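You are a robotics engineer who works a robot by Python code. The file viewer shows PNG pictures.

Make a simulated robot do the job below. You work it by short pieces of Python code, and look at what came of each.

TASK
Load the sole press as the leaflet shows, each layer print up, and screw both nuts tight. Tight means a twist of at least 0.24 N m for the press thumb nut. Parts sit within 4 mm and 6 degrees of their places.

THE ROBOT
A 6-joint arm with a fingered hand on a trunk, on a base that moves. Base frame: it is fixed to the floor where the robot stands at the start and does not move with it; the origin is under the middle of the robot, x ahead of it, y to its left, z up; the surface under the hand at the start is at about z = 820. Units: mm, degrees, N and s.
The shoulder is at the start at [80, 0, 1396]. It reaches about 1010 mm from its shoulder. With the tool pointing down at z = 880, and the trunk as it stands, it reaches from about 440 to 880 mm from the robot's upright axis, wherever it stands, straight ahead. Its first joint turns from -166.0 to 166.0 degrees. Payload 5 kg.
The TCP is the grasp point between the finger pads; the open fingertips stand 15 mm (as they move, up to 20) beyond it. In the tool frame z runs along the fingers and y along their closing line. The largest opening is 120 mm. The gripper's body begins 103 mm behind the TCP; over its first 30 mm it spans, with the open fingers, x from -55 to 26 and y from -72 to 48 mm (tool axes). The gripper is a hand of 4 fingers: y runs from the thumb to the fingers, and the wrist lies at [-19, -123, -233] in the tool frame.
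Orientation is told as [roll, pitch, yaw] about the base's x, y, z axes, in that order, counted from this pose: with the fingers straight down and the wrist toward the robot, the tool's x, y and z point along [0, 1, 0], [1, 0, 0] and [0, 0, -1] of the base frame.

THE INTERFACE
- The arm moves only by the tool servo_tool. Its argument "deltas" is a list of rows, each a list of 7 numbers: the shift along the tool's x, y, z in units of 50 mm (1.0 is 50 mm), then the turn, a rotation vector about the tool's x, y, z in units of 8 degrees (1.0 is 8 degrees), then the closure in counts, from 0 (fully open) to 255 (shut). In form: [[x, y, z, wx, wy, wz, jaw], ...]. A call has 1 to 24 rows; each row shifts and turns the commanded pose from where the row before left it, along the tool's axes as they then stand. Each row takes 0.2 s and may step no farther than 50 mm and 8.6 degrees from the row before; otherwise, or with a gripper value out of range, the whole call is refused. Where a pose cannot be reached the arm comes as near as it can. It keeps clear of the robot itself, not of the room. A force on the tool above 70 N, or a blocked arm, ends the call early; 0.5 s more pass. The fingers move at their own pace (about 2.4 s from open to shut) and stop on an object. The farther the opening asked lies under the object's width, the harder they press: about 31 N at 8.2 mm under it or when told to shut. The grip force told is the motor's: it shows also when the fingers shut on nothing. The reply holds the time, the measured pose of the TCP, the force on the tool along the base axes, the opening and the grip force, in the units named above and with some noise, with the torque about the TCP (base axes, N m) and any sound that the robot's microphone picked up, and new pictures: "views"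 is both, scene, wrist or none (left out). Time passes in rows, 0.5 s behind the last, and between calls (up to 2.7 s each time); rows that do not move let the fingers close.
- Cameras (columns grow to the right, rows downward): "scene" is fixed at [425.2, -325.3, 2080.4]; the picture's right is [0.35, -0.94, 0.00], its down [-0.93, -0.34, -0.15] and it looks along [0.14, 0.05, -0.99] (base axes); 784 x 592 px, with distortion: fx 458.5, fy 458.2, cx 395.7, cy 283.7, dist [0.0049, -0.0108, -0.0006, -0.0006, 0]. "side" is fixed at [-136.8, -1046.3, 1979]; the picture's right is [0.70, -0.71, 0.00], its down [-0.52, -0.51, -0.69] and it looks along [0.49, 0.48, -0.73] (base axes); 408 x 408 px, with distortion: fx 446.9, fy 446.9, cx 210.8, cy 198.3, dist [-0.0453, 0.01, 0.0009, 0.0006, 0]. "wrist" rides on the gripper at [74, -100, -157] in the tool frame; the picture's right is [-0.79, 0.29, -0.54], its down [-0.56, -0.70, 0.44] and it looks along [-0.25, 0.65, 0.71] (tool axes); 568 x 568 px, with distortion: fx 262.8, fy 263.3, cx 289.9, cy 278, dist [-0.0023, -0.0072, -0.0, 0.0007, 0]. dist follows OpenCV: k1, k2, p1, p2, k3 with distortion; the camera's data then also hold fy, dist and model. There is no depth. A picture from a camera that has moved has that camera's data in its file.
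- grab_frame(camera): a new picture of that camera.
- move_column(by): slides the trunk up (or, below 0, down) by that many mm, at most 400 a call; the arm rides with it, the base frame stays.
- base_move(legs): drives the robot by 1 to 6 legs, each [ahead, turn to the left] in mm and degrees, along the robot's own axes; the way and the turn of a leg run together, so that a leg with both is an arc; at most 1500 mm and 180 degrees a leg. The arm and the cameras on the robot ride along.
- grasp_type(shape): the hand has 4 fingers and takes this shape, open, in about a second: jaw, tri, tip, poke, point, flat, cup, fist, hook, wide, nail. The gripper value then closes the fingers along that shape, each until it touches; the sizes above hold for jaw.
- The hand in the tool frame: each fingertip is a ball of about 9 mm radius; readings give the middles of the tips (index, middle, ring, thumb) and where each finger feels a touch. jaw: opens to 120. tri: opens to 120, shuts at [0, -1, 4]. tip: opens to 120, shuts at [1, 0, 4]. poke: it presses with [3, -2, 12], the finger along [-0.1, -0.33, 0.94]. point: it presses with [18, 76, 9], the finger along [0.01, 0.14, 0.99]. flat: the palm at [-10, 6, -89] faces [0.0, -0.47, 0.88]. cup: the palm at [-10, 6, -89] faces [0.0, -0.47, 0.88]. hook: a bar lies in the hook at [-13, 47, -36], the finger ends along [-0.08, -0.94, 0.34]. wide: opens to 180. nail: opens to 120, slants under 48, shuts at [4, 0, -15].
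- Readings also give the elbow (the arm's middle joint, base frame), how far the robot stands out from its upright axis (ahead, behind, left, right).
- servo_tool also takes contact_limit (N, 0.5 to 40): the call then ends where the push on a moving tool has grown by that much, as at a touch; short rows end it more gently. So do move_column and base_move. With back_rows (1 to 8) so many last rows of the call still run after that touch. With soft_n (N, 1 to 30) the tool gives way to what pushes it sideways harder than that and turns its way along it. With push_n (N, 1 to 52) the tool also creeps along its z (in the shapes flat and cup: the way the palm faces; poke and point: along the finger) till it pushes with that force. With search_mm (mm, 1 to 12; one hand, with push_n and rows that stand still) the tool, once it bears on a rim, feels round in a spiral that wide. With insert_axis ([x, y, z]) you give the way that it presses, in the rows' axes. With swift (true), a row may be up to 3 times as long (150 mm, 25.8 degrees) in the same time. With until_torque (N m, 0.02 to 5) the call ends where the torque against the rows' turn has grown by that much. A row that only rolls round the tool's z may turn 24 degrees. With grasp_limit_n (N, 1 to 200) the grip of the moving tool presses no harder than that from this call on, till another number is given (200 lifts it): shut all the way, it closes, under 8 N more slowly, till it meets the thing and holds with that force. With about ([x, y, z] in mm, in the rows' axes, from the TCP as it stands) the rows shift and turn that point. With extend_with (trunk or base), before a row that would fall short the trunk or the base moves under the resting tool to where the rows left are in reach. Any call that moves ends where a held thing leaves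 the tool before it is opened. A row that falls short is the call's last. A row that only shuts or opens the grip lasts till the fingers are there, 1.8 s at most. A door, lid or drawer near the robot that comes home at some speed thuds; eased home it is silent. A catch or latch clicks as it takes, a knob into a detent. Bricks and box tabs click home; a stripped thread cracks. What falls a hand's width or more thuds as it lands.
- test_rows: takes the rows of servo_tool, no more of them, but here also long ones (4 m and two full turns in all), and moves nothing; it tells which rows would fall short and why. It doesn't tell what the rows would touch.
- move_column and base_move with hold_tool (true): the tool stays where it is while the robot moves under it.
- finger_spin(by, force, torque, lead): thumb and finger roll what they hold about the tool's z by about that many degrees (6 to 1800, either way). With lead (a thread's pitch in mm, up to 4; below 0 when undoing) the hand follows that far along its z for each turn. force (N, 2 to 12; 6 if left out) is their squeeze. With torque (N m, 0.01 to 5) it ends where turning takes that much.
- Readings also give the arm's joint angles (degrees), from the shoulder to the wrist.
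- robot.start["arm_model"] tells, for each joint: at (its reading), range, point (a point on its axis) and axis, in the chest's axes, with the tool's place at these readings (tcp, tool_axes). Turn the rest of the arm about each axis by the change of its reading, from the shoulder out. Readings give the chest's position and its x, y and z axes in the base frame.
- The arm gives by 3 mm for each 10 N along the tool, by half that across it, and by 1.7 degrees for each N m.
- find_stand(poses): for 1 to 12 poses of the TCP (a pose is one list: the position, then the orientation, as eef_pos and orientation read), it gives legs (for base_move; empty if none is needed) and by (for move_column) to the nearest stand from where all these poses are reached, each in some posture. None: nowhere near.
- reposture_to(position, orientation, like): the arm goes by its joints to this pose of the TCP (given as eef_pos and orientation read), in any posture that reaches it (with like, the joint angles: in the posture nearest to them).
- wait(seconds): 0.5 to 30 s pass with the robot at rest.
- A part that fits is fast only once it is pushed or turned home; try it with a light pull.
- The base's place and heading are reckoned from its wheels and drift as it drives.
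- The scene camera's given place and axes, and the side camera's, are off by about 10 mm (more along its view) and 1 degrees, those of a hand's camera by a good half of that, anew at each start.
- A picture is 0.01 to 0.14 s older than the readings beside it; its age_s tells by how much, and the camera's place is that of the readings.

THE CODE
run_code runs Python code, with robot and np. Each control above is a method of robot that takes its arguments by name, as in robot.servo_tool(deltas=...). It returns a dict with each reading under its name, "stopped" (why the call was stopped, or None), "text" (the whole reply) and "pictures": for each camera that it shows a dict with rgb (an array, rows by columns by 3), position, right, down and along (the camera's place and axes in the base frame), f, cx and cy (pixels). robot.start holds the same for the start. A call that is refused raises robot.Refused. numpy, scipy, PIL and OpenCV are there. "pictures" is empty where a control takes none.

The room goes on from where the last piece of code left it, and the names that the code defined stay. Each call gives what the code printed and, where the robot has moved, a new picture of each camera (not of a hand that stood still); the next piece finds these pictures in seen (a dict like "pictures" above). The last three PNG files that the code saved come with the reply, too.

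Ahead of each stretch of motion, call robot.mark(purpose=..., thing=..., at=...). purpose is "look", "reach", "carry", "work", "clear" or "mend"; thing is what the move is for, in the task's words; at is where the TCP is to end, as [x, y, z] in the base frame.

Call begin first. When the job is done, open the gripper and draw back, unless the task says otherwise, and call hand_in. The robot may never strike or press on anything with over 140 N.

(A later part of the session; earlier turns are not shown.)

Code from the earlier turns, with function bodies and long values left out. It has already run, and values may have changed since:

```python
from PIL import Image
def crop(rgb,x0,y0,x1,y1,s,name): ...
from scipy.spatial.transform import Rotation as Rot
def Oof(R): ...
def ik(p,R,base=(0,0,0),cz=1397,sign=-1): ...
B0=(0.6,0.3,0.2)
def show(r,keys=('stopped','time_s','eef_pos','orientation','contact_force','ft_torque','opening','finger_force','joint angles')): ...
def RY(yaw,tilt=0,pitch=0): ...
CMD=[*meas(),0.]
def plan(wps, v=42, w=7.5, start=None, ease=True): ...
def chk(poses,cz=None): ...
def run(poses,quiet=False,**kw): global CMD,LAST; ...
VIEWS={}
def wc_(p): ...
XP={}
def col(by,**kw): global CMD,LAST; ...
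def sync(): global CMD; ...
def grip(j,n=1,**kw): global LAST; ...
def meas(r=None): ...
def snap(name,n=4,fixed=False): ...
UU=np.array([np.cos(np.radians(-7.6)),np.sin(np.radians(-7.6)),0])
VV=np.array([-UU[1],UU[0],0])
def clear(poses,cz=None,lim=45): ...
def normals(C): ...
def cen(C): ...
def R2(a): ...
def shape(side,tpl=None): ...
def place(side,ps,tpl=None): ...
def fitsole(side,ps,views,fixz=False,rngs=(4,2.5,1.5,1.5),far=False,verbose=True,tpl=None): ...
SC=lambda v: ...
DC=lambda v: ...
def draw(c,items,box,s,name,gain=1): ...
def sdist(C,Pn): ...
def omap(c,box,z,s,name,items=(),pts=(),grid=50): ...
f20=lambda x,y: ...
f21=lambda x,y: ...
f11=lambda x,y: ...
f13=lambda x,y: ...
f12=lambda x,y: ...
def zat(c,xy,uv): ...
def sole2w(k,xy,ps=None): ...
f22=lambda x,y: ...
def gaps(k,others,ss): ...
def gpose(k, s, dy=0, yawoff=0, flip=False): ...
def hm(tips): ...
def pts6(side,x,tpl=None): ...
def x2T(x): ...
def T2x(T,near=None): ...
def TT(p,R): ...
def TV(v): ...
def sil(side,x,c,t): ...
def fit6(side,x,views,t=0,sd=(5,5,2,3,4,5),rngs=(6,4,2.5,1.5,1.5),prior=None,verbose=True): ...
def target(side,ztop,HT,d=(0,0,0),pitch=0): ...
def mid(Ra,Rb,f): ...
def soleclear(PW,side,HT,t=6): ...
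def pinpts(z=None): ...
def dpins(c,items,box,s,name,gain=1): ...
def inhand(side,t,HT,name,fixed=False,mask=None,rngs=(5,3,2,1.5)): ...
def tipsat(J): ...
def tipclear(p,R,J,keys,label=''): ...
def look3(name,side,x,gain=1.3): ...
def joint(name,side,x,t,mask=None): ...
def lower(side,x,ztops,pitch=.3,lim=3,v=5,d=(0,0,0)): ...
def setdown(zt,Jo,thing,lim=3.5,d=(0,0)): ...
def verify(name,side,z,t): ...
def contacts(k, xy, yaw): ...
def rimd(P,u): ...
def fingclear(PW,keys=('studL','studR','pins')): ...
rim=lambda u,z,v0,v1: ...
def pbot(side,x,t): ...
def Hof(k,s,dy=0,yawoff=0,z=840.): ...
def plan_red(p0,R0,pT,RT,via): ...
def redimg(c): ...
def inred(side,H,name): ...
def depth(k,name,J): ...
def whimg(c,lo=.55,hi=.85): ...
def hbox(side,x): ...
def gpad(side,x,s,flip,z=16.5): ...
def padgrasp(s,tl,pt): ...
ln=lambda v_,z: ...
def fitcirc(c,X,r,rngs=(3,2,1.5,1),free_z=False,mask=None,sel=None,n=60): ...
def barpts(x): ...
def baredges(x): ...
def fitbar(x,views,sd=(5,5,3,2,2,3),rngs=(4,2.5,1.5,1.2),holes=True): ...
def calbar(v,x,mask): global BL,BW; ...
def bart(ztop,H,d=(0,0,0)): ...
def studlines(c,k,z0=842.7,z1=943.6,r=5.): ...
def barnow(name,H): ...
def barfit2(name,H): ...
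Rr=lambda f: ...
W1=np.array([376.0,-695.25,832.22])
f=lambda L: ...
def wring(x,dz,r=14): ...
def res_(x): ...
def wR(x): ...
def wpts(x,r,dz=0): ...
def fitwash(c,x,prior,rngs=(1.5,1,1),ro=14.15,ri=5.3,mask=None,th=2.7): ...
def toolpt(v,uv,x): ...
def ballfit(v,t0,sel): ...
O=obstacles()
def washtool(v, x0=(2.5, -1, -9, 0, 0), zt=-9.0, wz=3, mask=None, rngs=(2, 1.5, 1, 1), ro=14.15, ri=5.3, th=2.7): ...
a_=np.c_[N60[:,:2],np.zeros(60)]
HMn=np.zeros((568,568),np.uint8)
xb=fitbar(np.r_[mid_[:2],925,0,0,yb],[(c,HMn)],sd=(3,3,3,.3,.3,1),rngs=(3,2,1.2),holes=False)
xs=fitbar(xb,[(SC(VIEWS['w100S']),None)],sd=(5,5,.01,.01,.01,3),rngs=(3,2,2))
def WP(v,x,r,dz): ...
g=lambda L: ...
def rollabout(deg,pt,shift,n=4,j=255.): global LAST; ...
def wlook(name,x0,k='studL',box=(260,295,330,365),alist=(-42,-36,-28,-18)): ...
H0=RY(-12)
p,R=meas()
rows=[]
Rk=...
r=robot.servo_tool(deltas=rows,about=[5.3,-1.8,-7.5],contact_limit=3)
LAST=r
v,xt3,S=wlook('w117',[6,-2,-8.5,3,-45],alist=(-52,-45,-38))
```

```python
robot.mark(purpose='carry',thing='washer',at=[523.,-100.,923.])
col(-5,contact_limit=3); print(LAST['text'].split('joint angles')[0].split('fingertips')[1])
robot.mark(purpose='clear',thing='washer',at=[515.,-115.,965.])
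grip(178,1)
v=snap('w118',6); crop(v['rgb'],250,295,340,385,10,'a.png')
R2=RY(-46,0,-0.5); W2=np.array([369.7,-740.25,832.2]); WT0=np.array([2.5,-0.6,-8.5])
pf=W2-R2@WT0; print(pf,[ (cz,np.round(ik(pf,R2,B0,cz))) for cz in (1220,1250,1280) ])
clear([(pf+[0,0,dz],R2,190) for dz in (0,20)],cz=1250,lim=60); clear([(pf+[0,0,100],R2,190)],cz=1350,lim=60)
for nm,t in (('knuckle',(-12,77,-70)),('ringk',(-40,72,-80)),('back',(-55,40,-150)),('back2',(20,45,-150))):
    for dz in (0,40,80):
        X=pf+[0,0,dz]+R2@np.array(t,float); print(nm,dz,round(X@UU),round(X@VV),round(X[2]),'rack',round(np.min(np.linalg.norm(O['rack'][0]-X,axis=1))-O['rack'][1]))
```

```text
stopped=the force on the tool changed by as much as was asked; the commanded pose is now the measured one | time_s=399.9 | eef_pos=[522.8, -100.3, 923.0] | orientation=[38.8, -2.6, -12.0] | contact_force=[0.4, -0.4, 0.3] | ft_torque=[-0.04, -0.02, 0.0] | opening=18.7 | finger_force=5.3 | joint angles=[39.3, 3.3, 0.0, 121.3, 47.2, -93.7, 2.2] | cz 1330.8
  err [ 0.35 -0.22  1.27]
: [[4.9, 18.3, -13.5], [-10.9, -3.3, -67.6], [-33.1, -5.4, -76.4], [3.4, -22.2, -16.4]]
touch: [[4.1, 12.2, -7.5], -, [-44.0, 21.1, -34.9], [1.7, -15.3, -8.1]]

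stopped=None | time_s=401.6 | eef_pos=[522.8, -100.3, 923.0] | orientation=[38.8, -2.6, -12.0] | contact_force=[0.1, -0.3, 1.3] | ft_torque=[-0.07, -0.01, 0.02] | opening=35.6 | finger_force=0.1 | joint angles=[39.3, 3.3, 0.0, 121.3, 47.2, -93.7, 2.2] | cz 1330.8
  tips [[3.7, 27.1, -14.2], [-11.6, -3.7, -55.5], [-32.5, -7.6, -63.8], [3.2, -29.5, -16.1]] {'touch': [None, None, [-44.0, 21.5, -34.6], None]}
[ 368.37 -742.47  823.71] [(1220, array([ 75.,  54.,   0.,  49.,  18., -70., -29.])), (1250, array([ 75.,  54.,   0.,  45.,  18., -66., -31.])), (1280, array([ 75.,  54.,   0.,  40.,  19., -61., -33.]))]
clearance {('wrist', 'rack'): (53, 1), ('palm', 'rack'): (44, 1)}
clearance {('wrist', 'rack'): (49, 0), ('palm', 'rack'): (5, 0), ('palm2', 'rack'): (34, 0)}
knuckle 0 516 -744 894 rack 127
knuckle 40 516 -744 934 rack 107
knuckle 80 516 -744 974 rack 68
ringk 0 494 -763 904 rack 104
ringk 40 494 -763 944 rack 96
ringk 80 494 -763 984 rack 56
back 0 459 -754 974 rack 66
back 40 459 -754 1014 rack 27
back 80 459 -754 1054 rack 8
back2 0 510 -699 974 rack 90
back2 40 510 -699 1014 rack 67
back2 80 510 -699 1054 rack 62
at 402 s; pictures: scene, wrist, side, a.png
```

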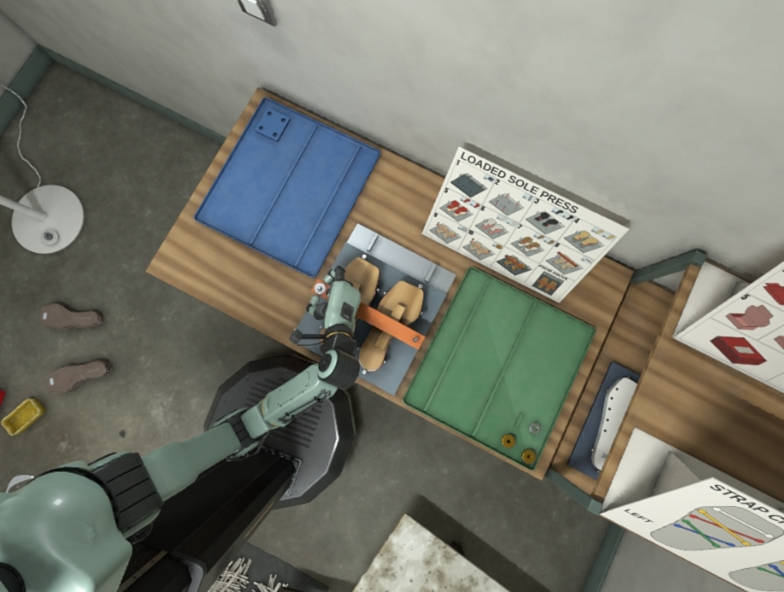

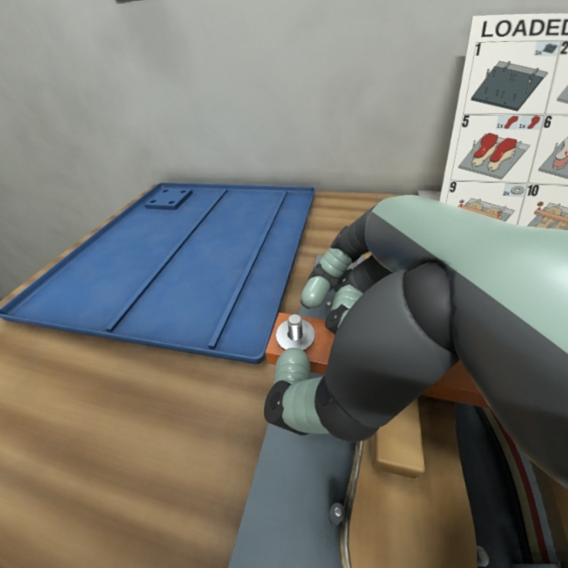

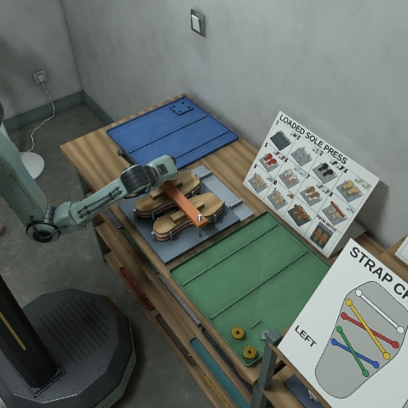

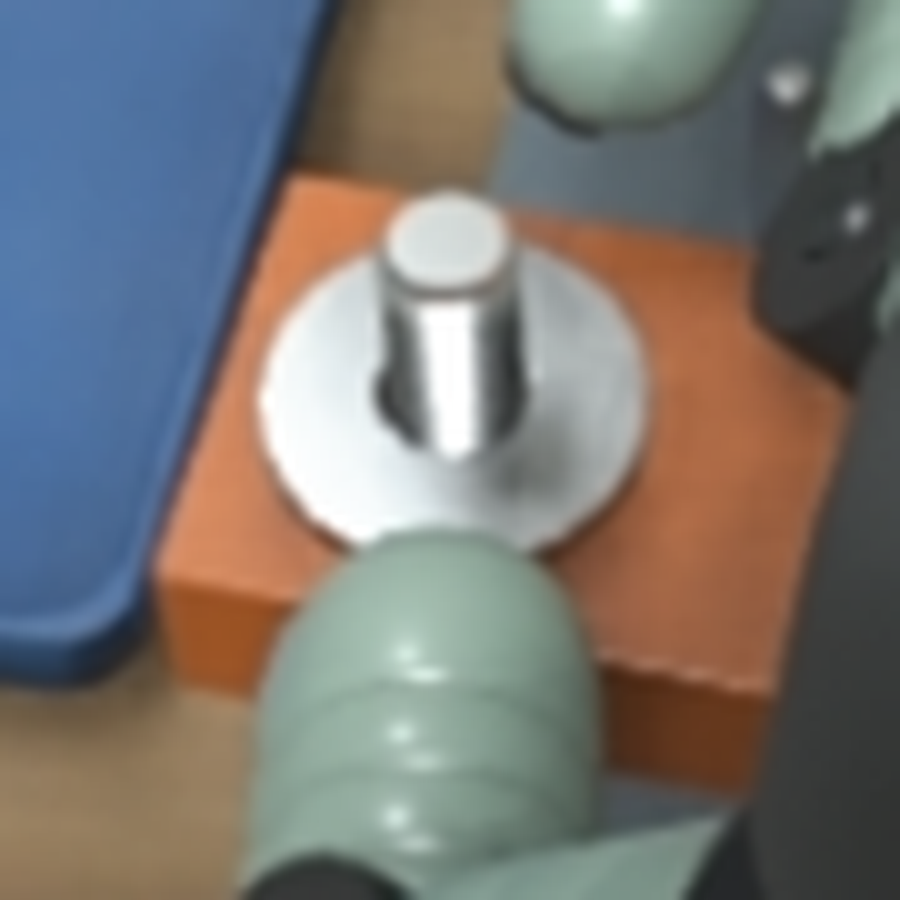

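```python
sync(); p0,R0=CMD[0],CMD[1]; R2=RY(-46,0,-0.5); pf=W2-R2@WT0
Ra=RY(-22,12)
PW=plan([(p0+[0,0,22],R0,178),(p0+[-4,-25,44],mid(R0,Ra,.35),178),([495,-270,968],Ra,178),([470,-400,962],mid(Ra,R2,.55),185),(pf+VV*85+[0,0,66],R2,190),(pf+[0,0,38],R2,190)],v=44,w=7.5)
chk(PW); clear(PW)
robot.mark(purpose='reach',thing='washer',at=[float(t) for t in pf])
run(PW)
v=snap('w119',8); c=wc_(v); print(v['eef'],LAST['fingertips'])
for rr in (14.2,5.3):
    f_=fitcirc(c,W2,rr,mask=None); print(f_, v['R'].T@(f_[0]-v['eef']))
crop(v['rgb'],220,260,380,420,6,'a.png')
```

```text
18 rows; q min [  38.    5.    0.   38.   16. -108.  -34.] max [ 75.  54.   0. 129.  47. -59.   8.]
clearance {('palm', 'rack'): (34, 17)}
stopped=None | time_s=406.1 | eef_pos=[365.1, -742.6, 858.4] | orientation=[0.0, -0.2, -46.1] | contact_force=[1.3, 0.3, 0.5] | ft_torque=[0.02, 0.0, 0.02] | opening=31.2 | finger_force=0.0 | joint angles=[74.4, 53.6, 0.0, 37.8, 19.4, -59.2, -33.4] | cz 1330.8
  err [-1.89  0.66 -3.67] [ 0.06  0.2  -0.09]
[ 366.48 -741.81  858.04] [[3.9, 25.8, -15.5], [-12.3, -4.2, -55.2], [-33.4, -8.3, -64.8], [3.5, -26.0, -16.8]]
(array([ 371.13, -740.15,  832.2 ]), np.float64(14.36), 53, np.float64(0.16)) [ 4.54  1.88 25.84]
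(array([ 371.25, -740.19,  832.2 ]), np.float64(5.29), 60, np.float64(0.1)) [ 4.61  1.99 25.84]
at 406 s; pictures: scene, wrist, side, a.png
```

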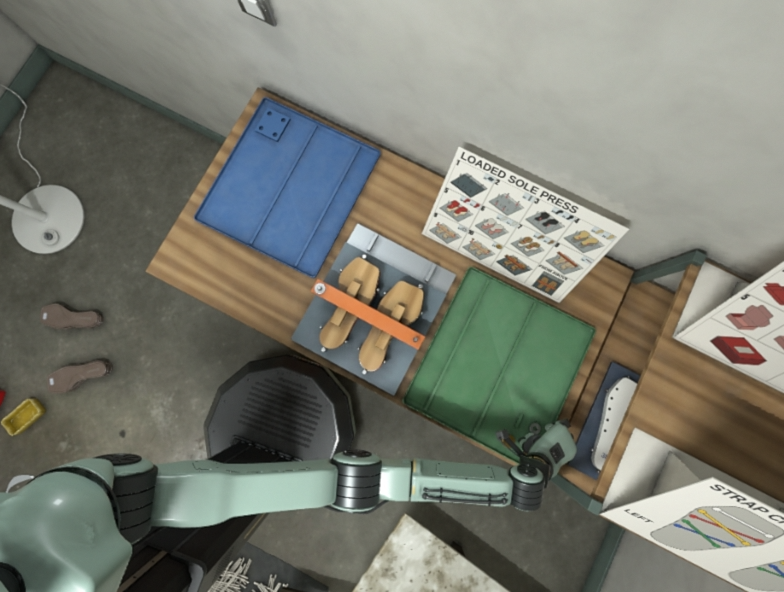

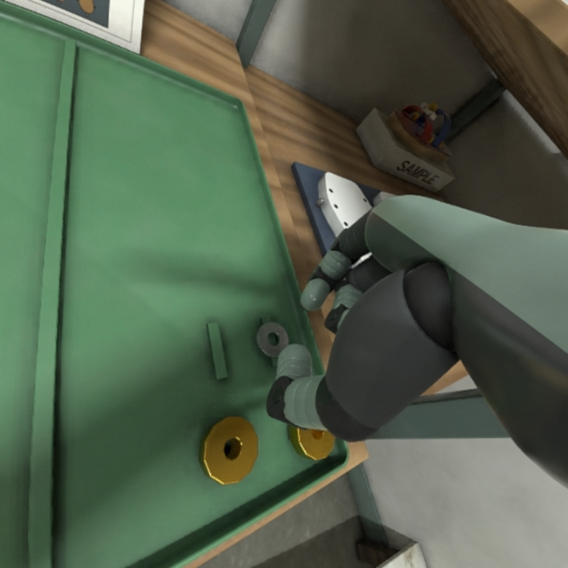

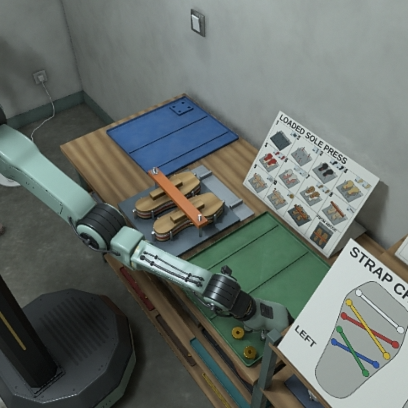

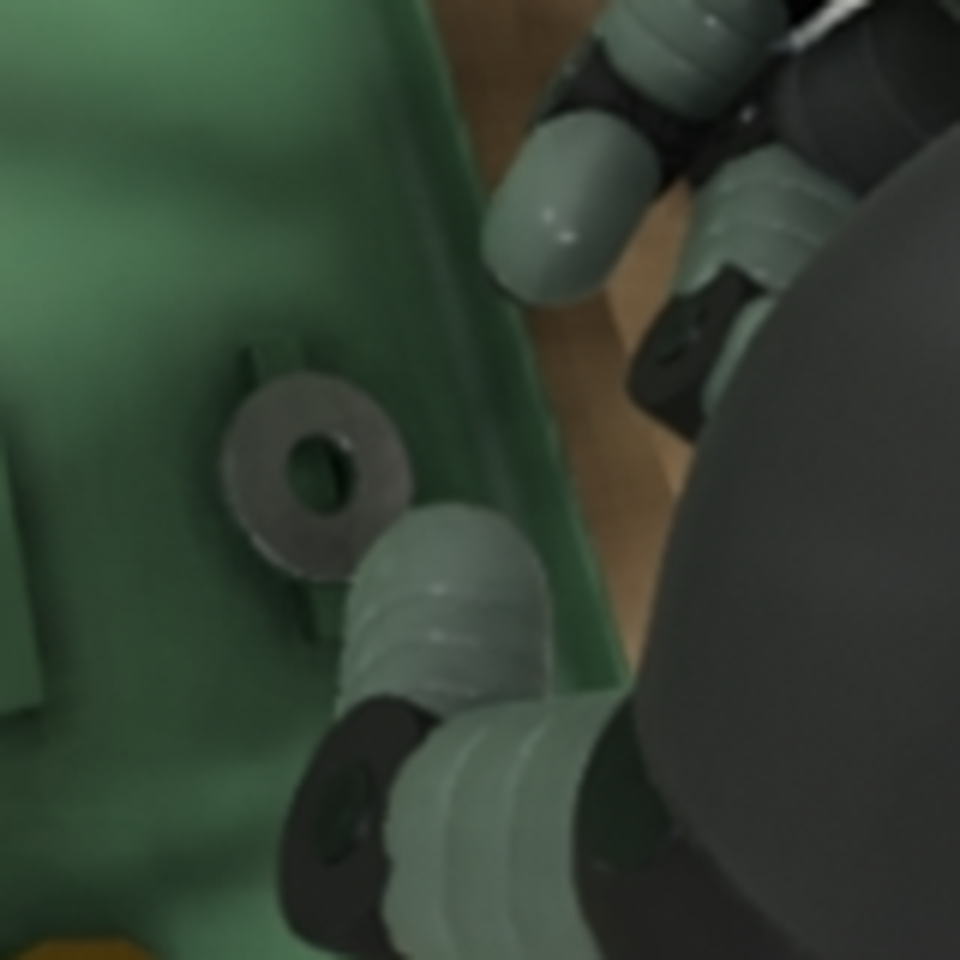

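```python
sync(); p,R=CMD[0],CMD[1]; d=R@[2.05,2.5,0]; d[2]=-5
run([(p+d*.5,R,190),(p+d,R,190)],quiet=True); col(-20)
v=snap('w120',8); c=wc_(v); print(v['eef'],LAST['fingertips'])
selw=lambda N,X:(N@v['R'][:,1]>-.55)|(N@v['R'][:,0]>.75)
for rr in (14.2,5.3):
    f_=fitcirc(c,W2+[1,0,0],rr,sel=selw if rr>10 else None); print(f_, v['R'].T@(f_[0]-v['eef']))
for n in ('w100','w101','w102','w103'):
    vv=VIEWS[n]; print(n,fitcirc(wc_(vv),W1,14.2,sel=lambda N,X:(N@vv['R'][:,1]>-.55)|(N@vv['R'][:,0]>.75))[1:],round(vv['eef'][2],1))
vv=VIEWS['w119']; print(fitcirc(wc_(vv),W2,14.2,sel=lambda N,X:(N@vv['R'][:,1]>-.4)|(N@vv['R'][:,0]>.3))[1:])
crop(np.clip(v['rgb']*1.5,0,255).astype(np.uint8),250,280,350,380,9,'a.png')
```

```text
stopped=None | time_s=407.4 | eef_pos=[370.8, -743.2, 833.7] | orientation=[0.0, -0.2, -46.1] | contact_force=[-0.1, -0.3, -0.8] | ft_torque=[0.0, -0.02, 0.03] | opening=31.2 | finger_force=0.1 | joint angles=[74.1, 54.2, 0.0, 35.9, 19.6, -57.9, -33.6] | cz 1310.8
  err [ 0.61 -0.21 -0.72]
[ 370.31 -742.4   832.32] [[3.9, 25.8, -15.5], [-12.3, -4.2, -55.2], [-33.4, -8.3, -64.8], [3.5, -26.0, -16.8]]
(array([ 370.75, -739.17,  832.2 ]), np.float64(14.25), 39, np.float64(0.21)) [ 2.56 -2.03  0.11]
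(array([ 370.82, -739.18,  832.2 ]), np.float64(5.28), 60, np.float64(0.2)) [ 2.6  -1.97  0.11]
w100 (np.float64(14.07), 40, np.float64(0.09)) 870.0
w101 (np.float64(14.26), 42, np.float64(0.1)) 855.3
w102 (np.float64(14.17), 42, np.float64(0.09)) 839.9
w103 (np.float64(14.17), 42, np.float64(0.09)) 840.4
(np.float64(14.47), 43, np.float64(0.14))
at 407 s; pictures: scene, wrist, side, a.png
```

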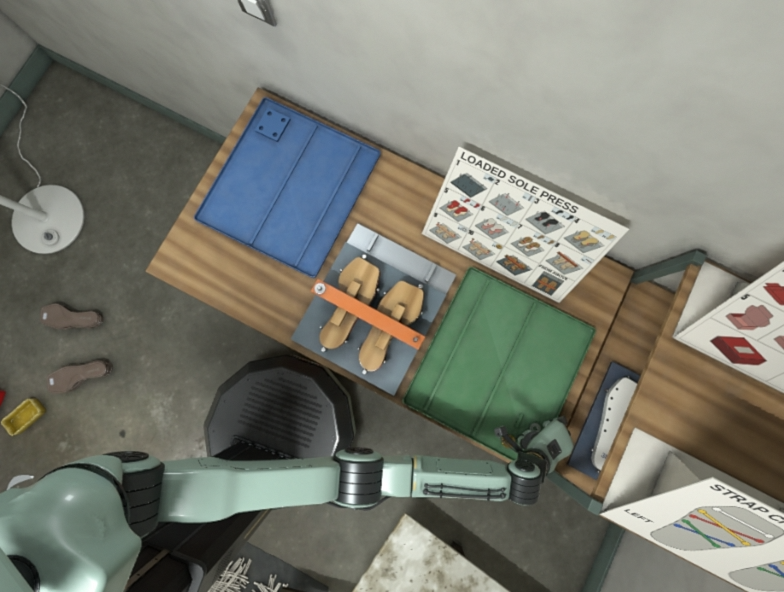

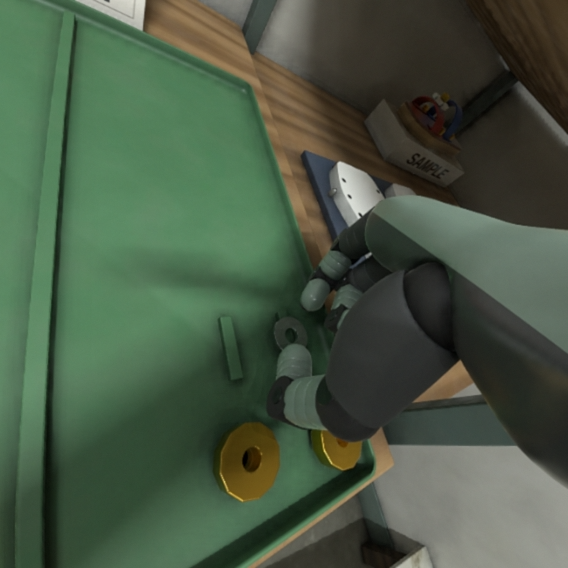

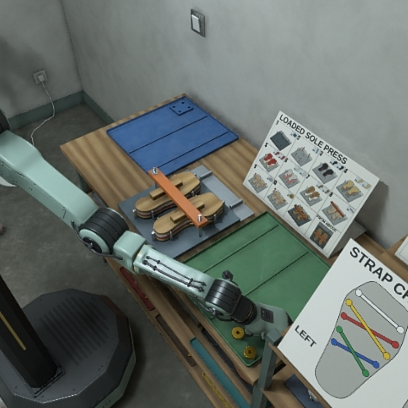

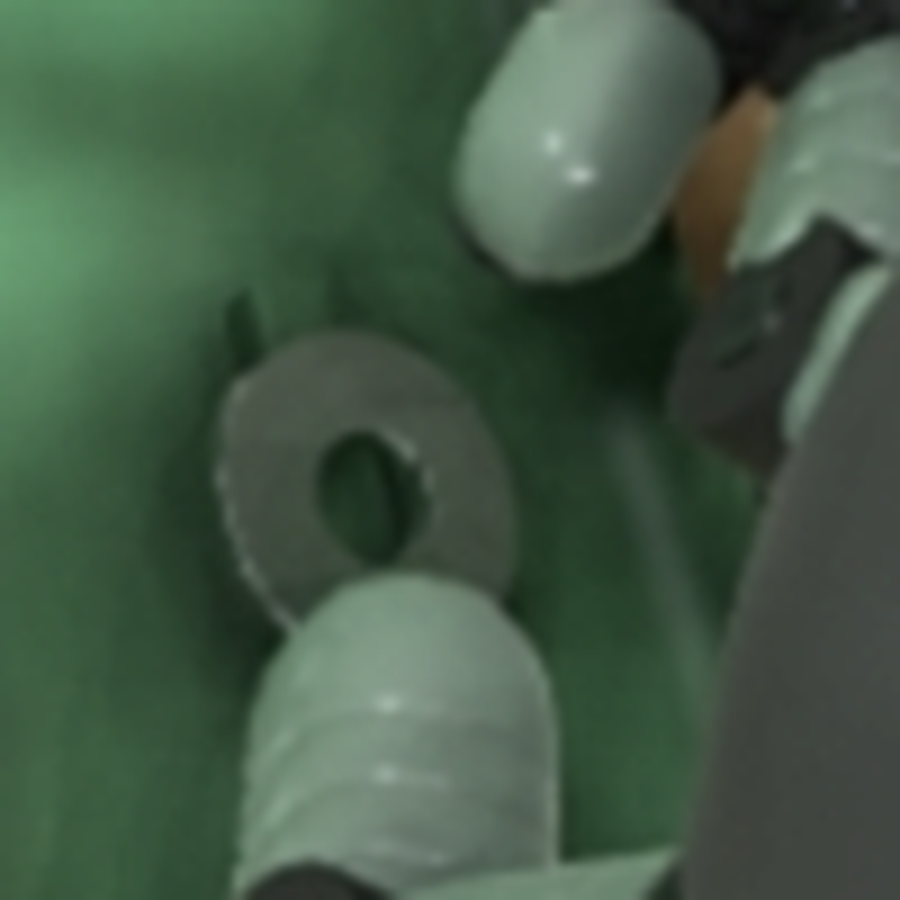

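```python
col(-9.2,contact_limit=2.5); print(LAST['text'].split('joint angles')[0].split('fingertips')[1])
v=snap('w121',8); c=wc_(v); print(v['eef'])
selw=lambda N,X:(N@v['R'][:,1]>-.45)|(N@v['R'][:,0]>.7)
for rr in (14.2,5.3):
    f_=fitcirc(c,W2+[1,0,0],rr,sel=selw if rr>10 else None); print(f_, v['R'].T@(f_[0]-v['eef']))
a=np.array(crop(np.clip(v['rgb']*1.4,0,255).astype(np.uint8),260,280,350,370,8,'a.png')); b=np.array(crop(np.clip(VIEWS['w108']['rgb']*1.4,0,255).astype(np.uint8),260,280,350,370,8,'a.png')); Image.fromarray(np.hstack([a,b])).save('a.png')
```

```text
stopped=None | time_s=408.5 | eef_pos=[369.6, -743.8, 824.4] | orientation=[0.0, -0.2, -46.1] | contact_force=[0.1, -0.5, -0.5] | ft_torque=[0.01, 0.02, 0.02] | opening=31.2 | finger_force=0.1 | joint angles=[74.1, 54.5, 0.0, 35.3, 19.6, -57.5, -33.7] | cz 1302.5
  err [ 0.12 -1.42  1.22]
: [[3.9, 25.8, -15.5], [-12.3, -4.2, -55.2], [-33.4, -8.3, -64.8], [3.5, -26.0, -16.8]]

[ 369.82 -743.61  825.06]
(array([ 370.55, -740.46,  832.2 ]), np.float64(14.37), 42, np.float64(0.17)) [ 2.7  -1.71 -7.15]
(array([ 370.7 , -740.54,  832.2 ]), np.float64(5.25), 60, np.float64(0.14)) [ 2.77 -1.55 -7.15]
at 408 s; pictures: scene, wrist, side, a.png
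```

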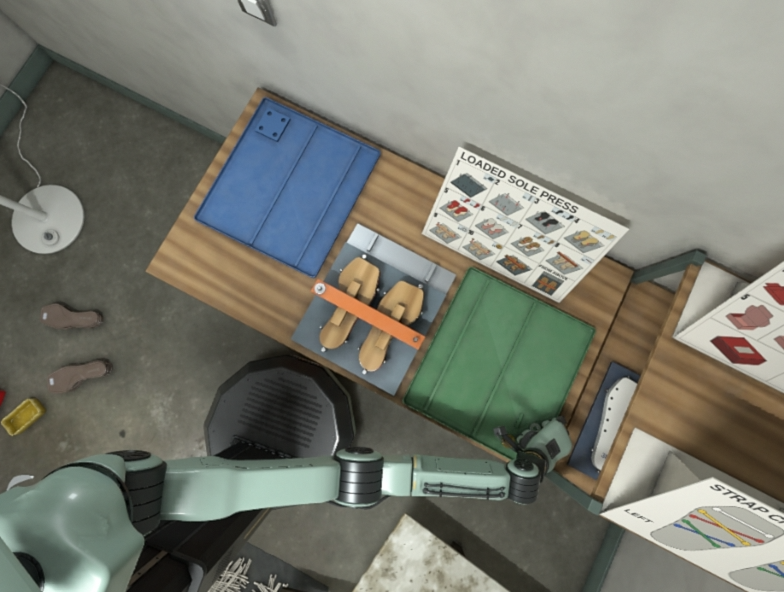

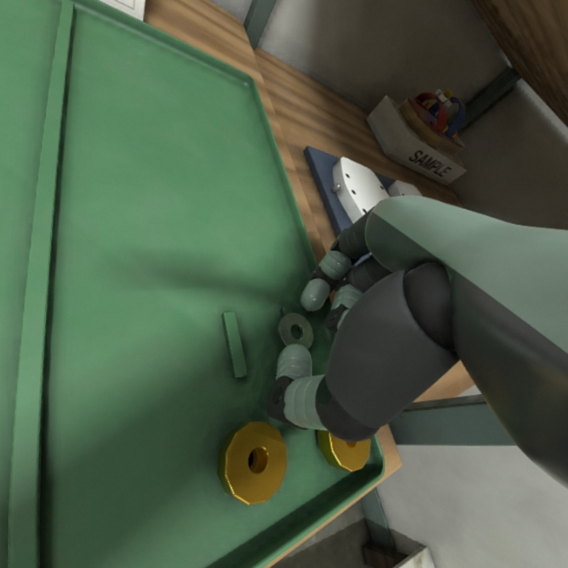

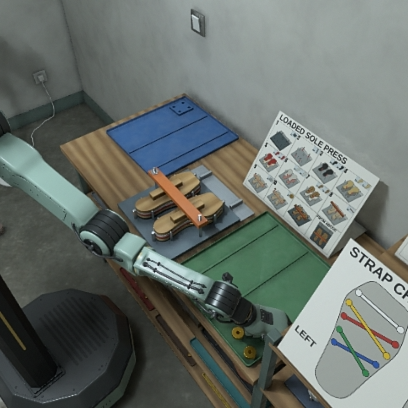

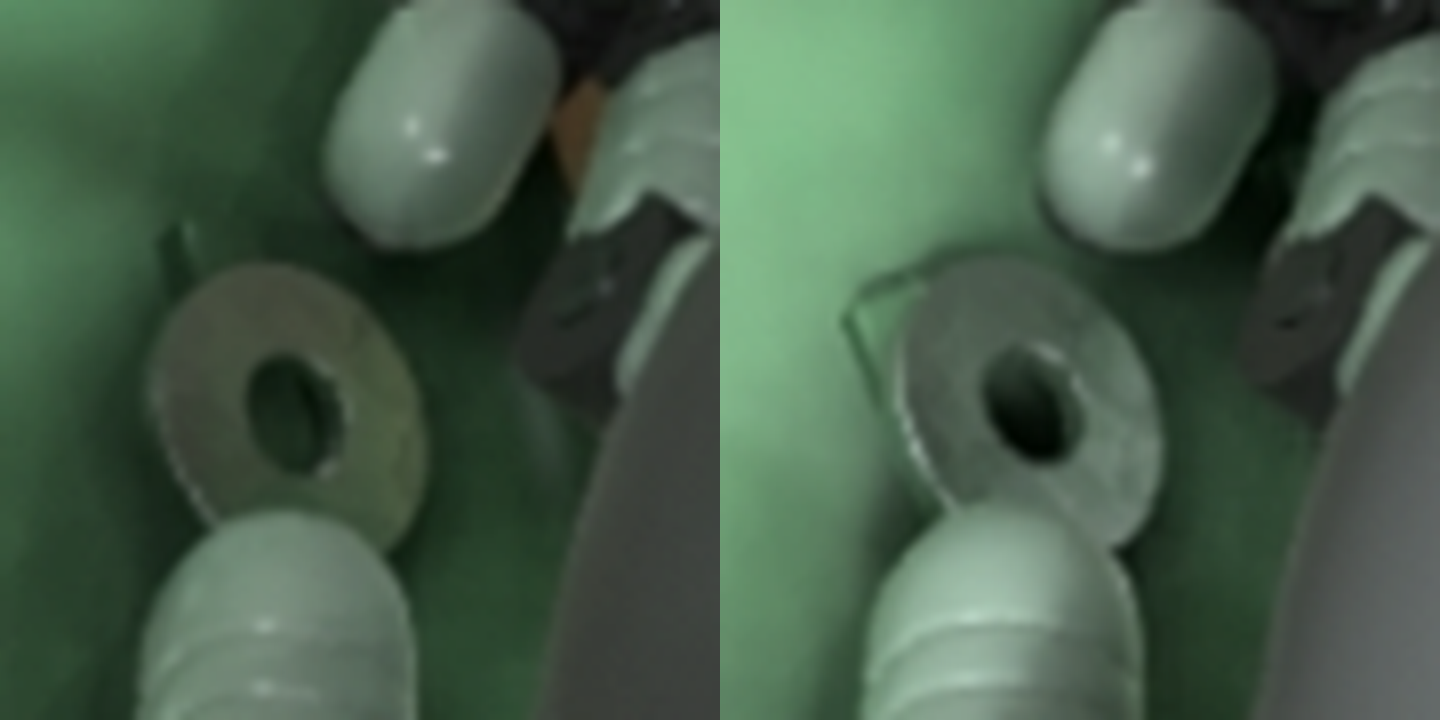

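```python
col(-1.2); r=grip(255,2,grasp_limit_n=5); print(r.get('mean force'))
v=snap('w122',8); c=wc_(v); print(v['eef'])
xt,n_,m_,it=washtool(v,(2.5,-1,-8.5,0,0),zt=-8.5); print(xt,n_,m_)
a=np.array(crop(np.clip(v['rgb']*1.4,0,255).astype(np.uint8),260,280,350,370,8,'a.png')); b=np.array(crop(np.clip(VIEWS['w109']['rgb']*1.4,0,255).astype(np.uint8),260,280,350,370,8,'a.png')); Image.fromarray(np.hstack([a,b])).save('a.png')
```

```text
stopped=None | time_s=409.1 | eef_pos=[370.6, -742.0, 823.9] | orientation=[0.0, -0.2, -46.1] | contact_force=[-0.2, 0.4, -0.5] | ft_torque=[0.02, 0.0, 0.0] | opening=31.2 | finger_force=0.0 | joint angles=[74.1, 54.5, 0.0, 34.9, 19.7, -57.1, -33.9] | cz 1302.6
  err [ 0.73 -1.81  0.36]
stopped=None | time_s=410.4 | eef_pos=[370.6, -742.0, 824.3] | orientation=[0.0, -0.2, -46.1] | contact_force=[0.5, -0.9, 0.4] | ft_torque=[-0.01, -0.01, -0.02] | opening=20.5 | finger_force=2.9 | joint angles=[74.1, 54.5, 0.0, 35.0, 19.7, -57.2, -33.9] | cz 1302.6
  tips [[3.7, 18.2, -15.1], [-10.5, -4.0, -61.2], [-33.8, -7.3, -70.3], [3.0, -22.2, -17.6]] {'touch': [[3.1, 10.6, -7.9], None, None, [4.9, -15.7, -7.6]]}
[-0.18, 0.16, 0.25]
[ 370.43 -743.98  823.47]
[ 3.81 -1.36 -8.51 -1.32  0.16] [16, 11, 60] 0.17
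at 410 s; pictures: scene, wrist, side, a.png
```

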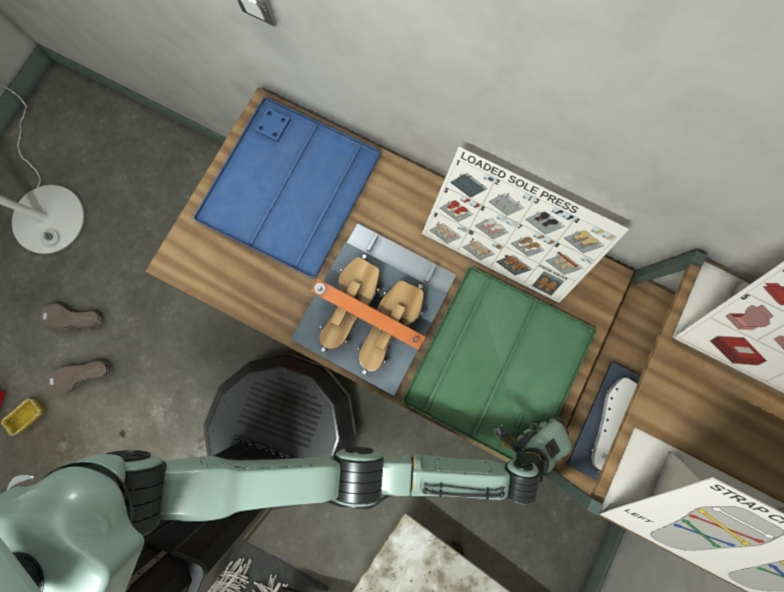

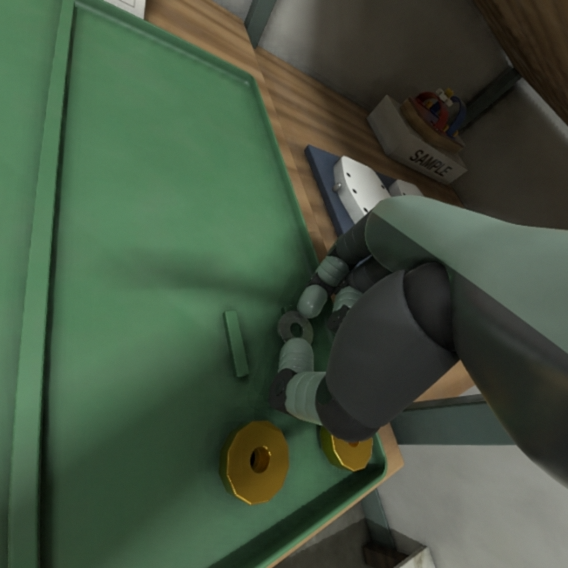

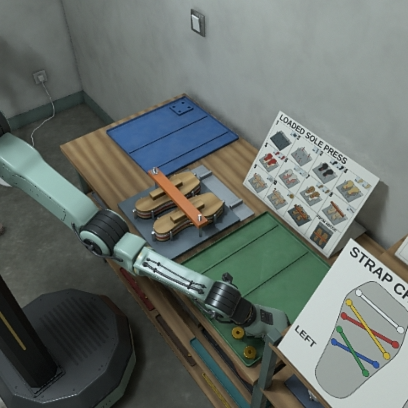

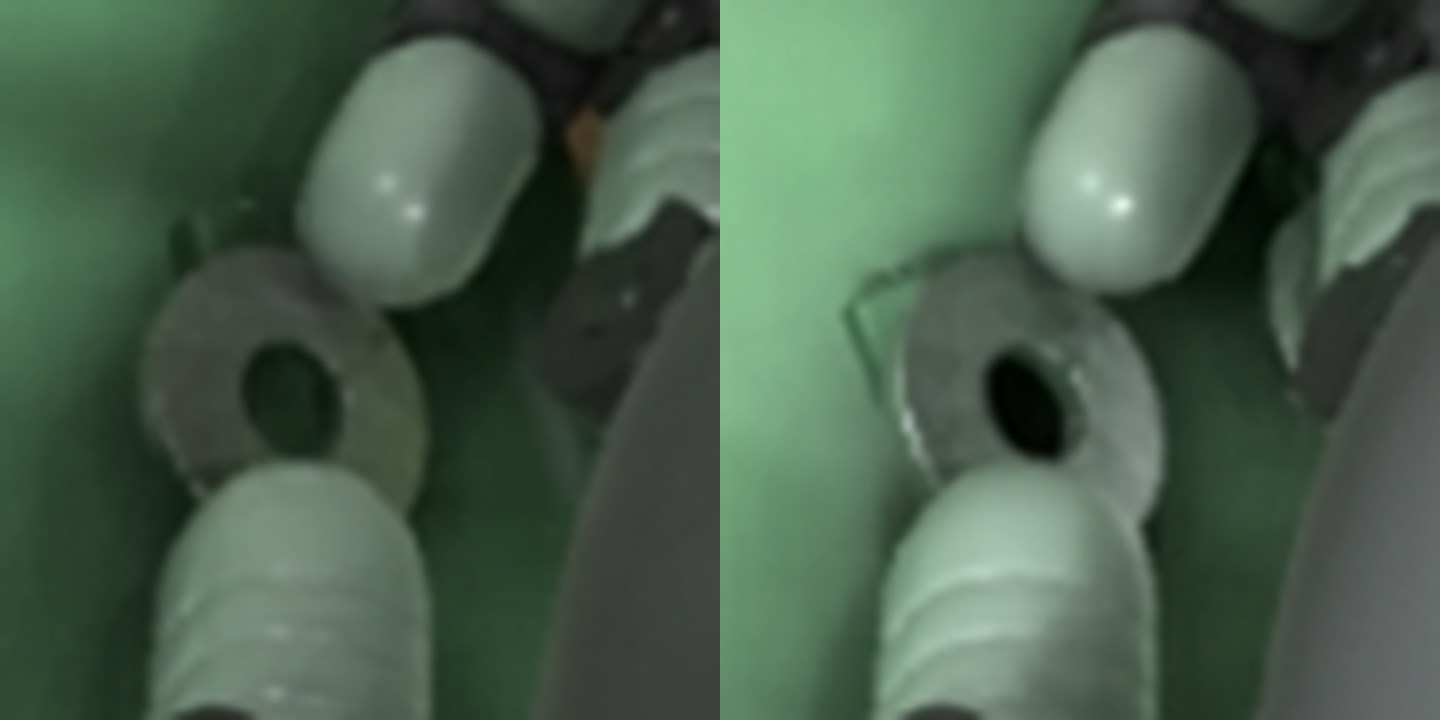

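```python
robot.mark(purpose='carry',thing='washer',at=[float(XP['studR'][0]),float(XP['studR'][1]),921.])
col(36); print(LAST['text'].split('joint angles')[0].split('fingertips')[1])
v=snap('w123',8); c=wc_(v); print(v['eef'])
xt,n_,m_,it=washtool(v,xt,zt=-8); print(xt,n_,m_)
draw(c,it,(260,280,350,370),10,'a.png',1.4)
```

```text
stopped=None | time_s=411.5 | eef_pos=[369.8, -742.4, 858.4] | orientation=[0.0, -0.2, -46.1] | contact_force=[0.3, -0.6, 0.2] | ft_torque=[0.0, 0.03, 0.0] | opening=20.1 | finger_force=3.8 | joint angles=[74.0, 54.3, 0.0, 35.7, 19.6, -57.6, -33.6] | cz 1336.9
  err [-0.02 -0.19  0.77]
: [[4.0, 16.4, -15.2], [-10.6, -3.6, -62.5], [-33.3, -7.2, -72.0], [3.0, -22.2, -17.6]]
touch: [[2.2, 11.2, -6.8], -, -, [6.1, -14.9, -8.4]]

[ 369.67 -742.38  859.41]
[ 3.5  -1.47 -8.01  2.51 -3.08] [11, 11, 37] 0.16
at 412 s; pictures: scene, wrist, side, a.png
```

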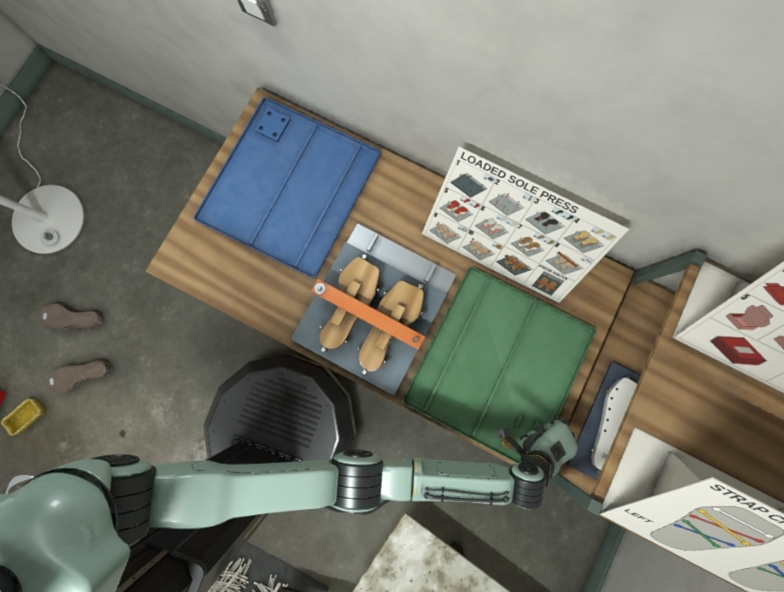

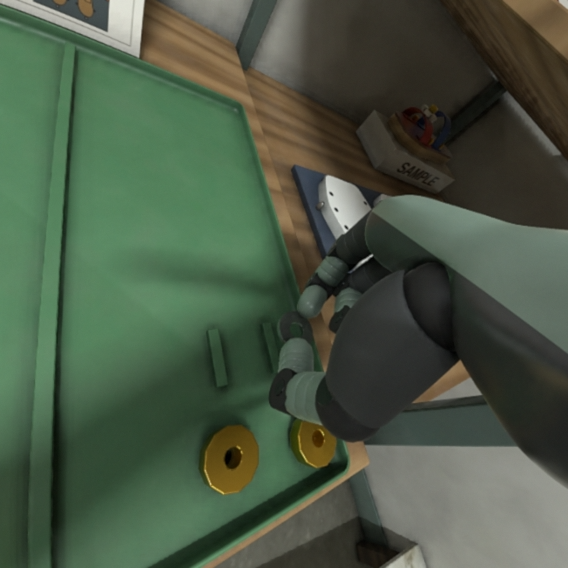

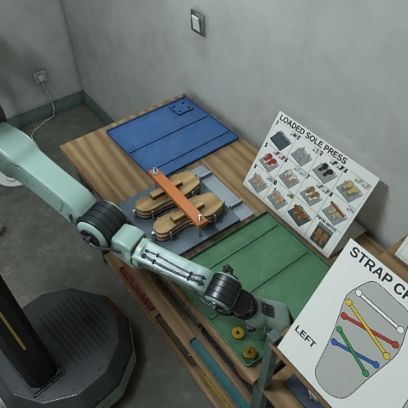

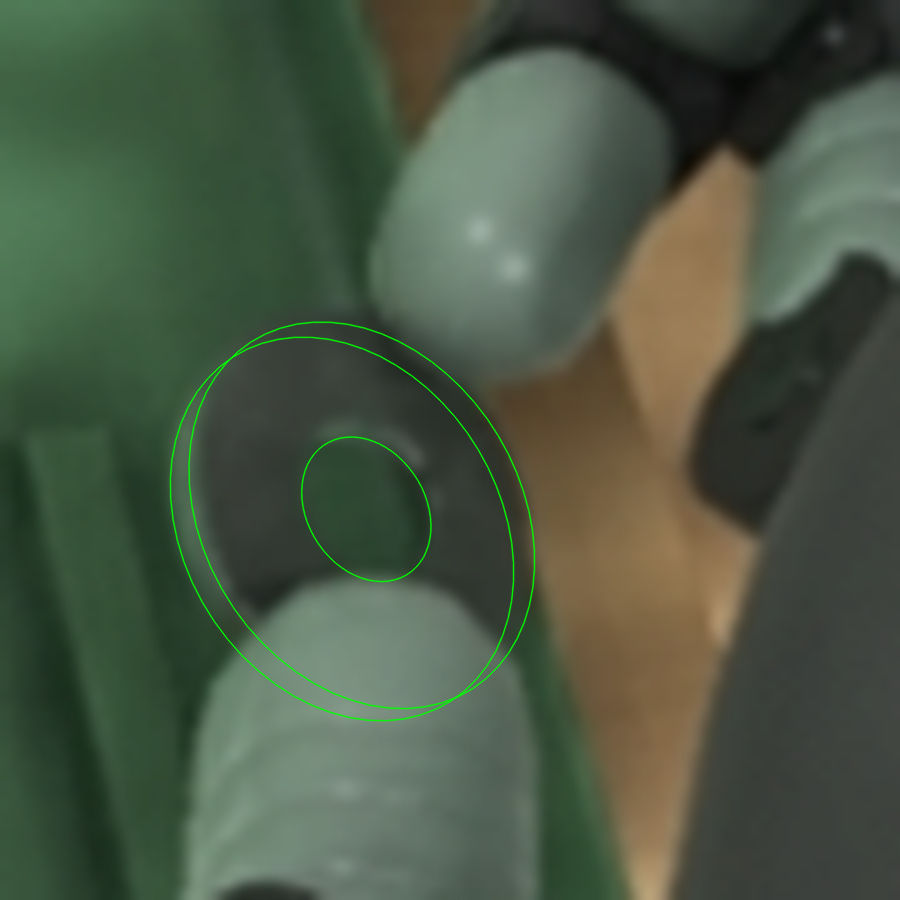

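```python
WTOP=np.array([3.2,-1.8,-8.]); Rs=RY(-36)
ps=XP['studR']+[0,0,3+9]-Rs@WTOP
sync(); p0,R0=CMD[0],CMD[1]
PW=plan([(p0+VV*70+[0,0,22],R0,255),([440,-520,940],mid(R0,Rs,.7),255),(ps+[-8,-45,10],Rs,255),(ps,Rs,255)],v=40,w=6)
chk(PW); clear(PW); print(ps)
run(PW); print(LAST['text'].split('joint angles')[0].split('fingertips')[1])
v=snap('w124',10); c=wc_(v); print(v['eef'])
xt,n_,m_,it=washtool(v,xt,zt=-8); print(xt,n_,m_)
xb2=fitbar(np.r_[xs[:2],924.6,xs[3:]],[(c,HMn)],sd=(3,3,3,.3,.3,1),rngs=(3,2,1.2),holes=False)
off=np.r_[xb2[:2]-xs[:2],xb2[2]-924.6]; S=XP['studR']+off; print('stud top in tool',v['R'].T@(S-v['eef']))
crop(np.clip(v['rgb']*1.3,0,255).astype(np.uint8),250,290,340,380,10,'a.png')
draw(c,it+barpts(xb2)+[S+4*a_],(150,270,340,460),5,'b.png',1.3)
```

```text
12 rows; q min [  48.   18.    0.   47.    7. -100.  -31.] max [ 74.  49.   0. 118.  18. -63.  -8.]
clearance {('palm', 'rack'): (44, 0)}
[ 479.73 -371.43  947.63]
stopped=None | time_s=414.7 | eef_pos=[480.2, -371.8, 948.7] | orientation=[-0.2, -0.3, -35.8] | contact_force=[0.5, -0.1, 0.0] | ft_torque=[-0.02, 0.01, -0.01] | opening=17.7 | finger_force=4.9 | joint angles=[47.4, 18.2, 0.0, 118.2, 6.9, -99.7, -8.2] | cz 1337.0
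  err [-0.88  1.49  0.6 ] [-0.23 -0.02  0.23]
: [[5.5, 17.1, -14.0], [-11.3, -2.4, -67.4], [-32.9, -6.1, -75.0], [3.4, -21.6, -15.7]]
touch: [[1.8, 10.6, -7.3], -, -, [2.5, -15.6, -6.1]]

[ 478.85 -369.94  948.23]
[ 3.39 -1.11 -8.02 -3.68  9.23] [13, 14, 48] 0.3
[ 499.76 -234.14  923.63   -0.02   -0.08   81.07] n [30, 0, 33, 0] med 0.08
stud top in tool [ 1.78 -1.48  5.56]
at 415 s; pictures: scene, wrist, side, a.png, b.png
```

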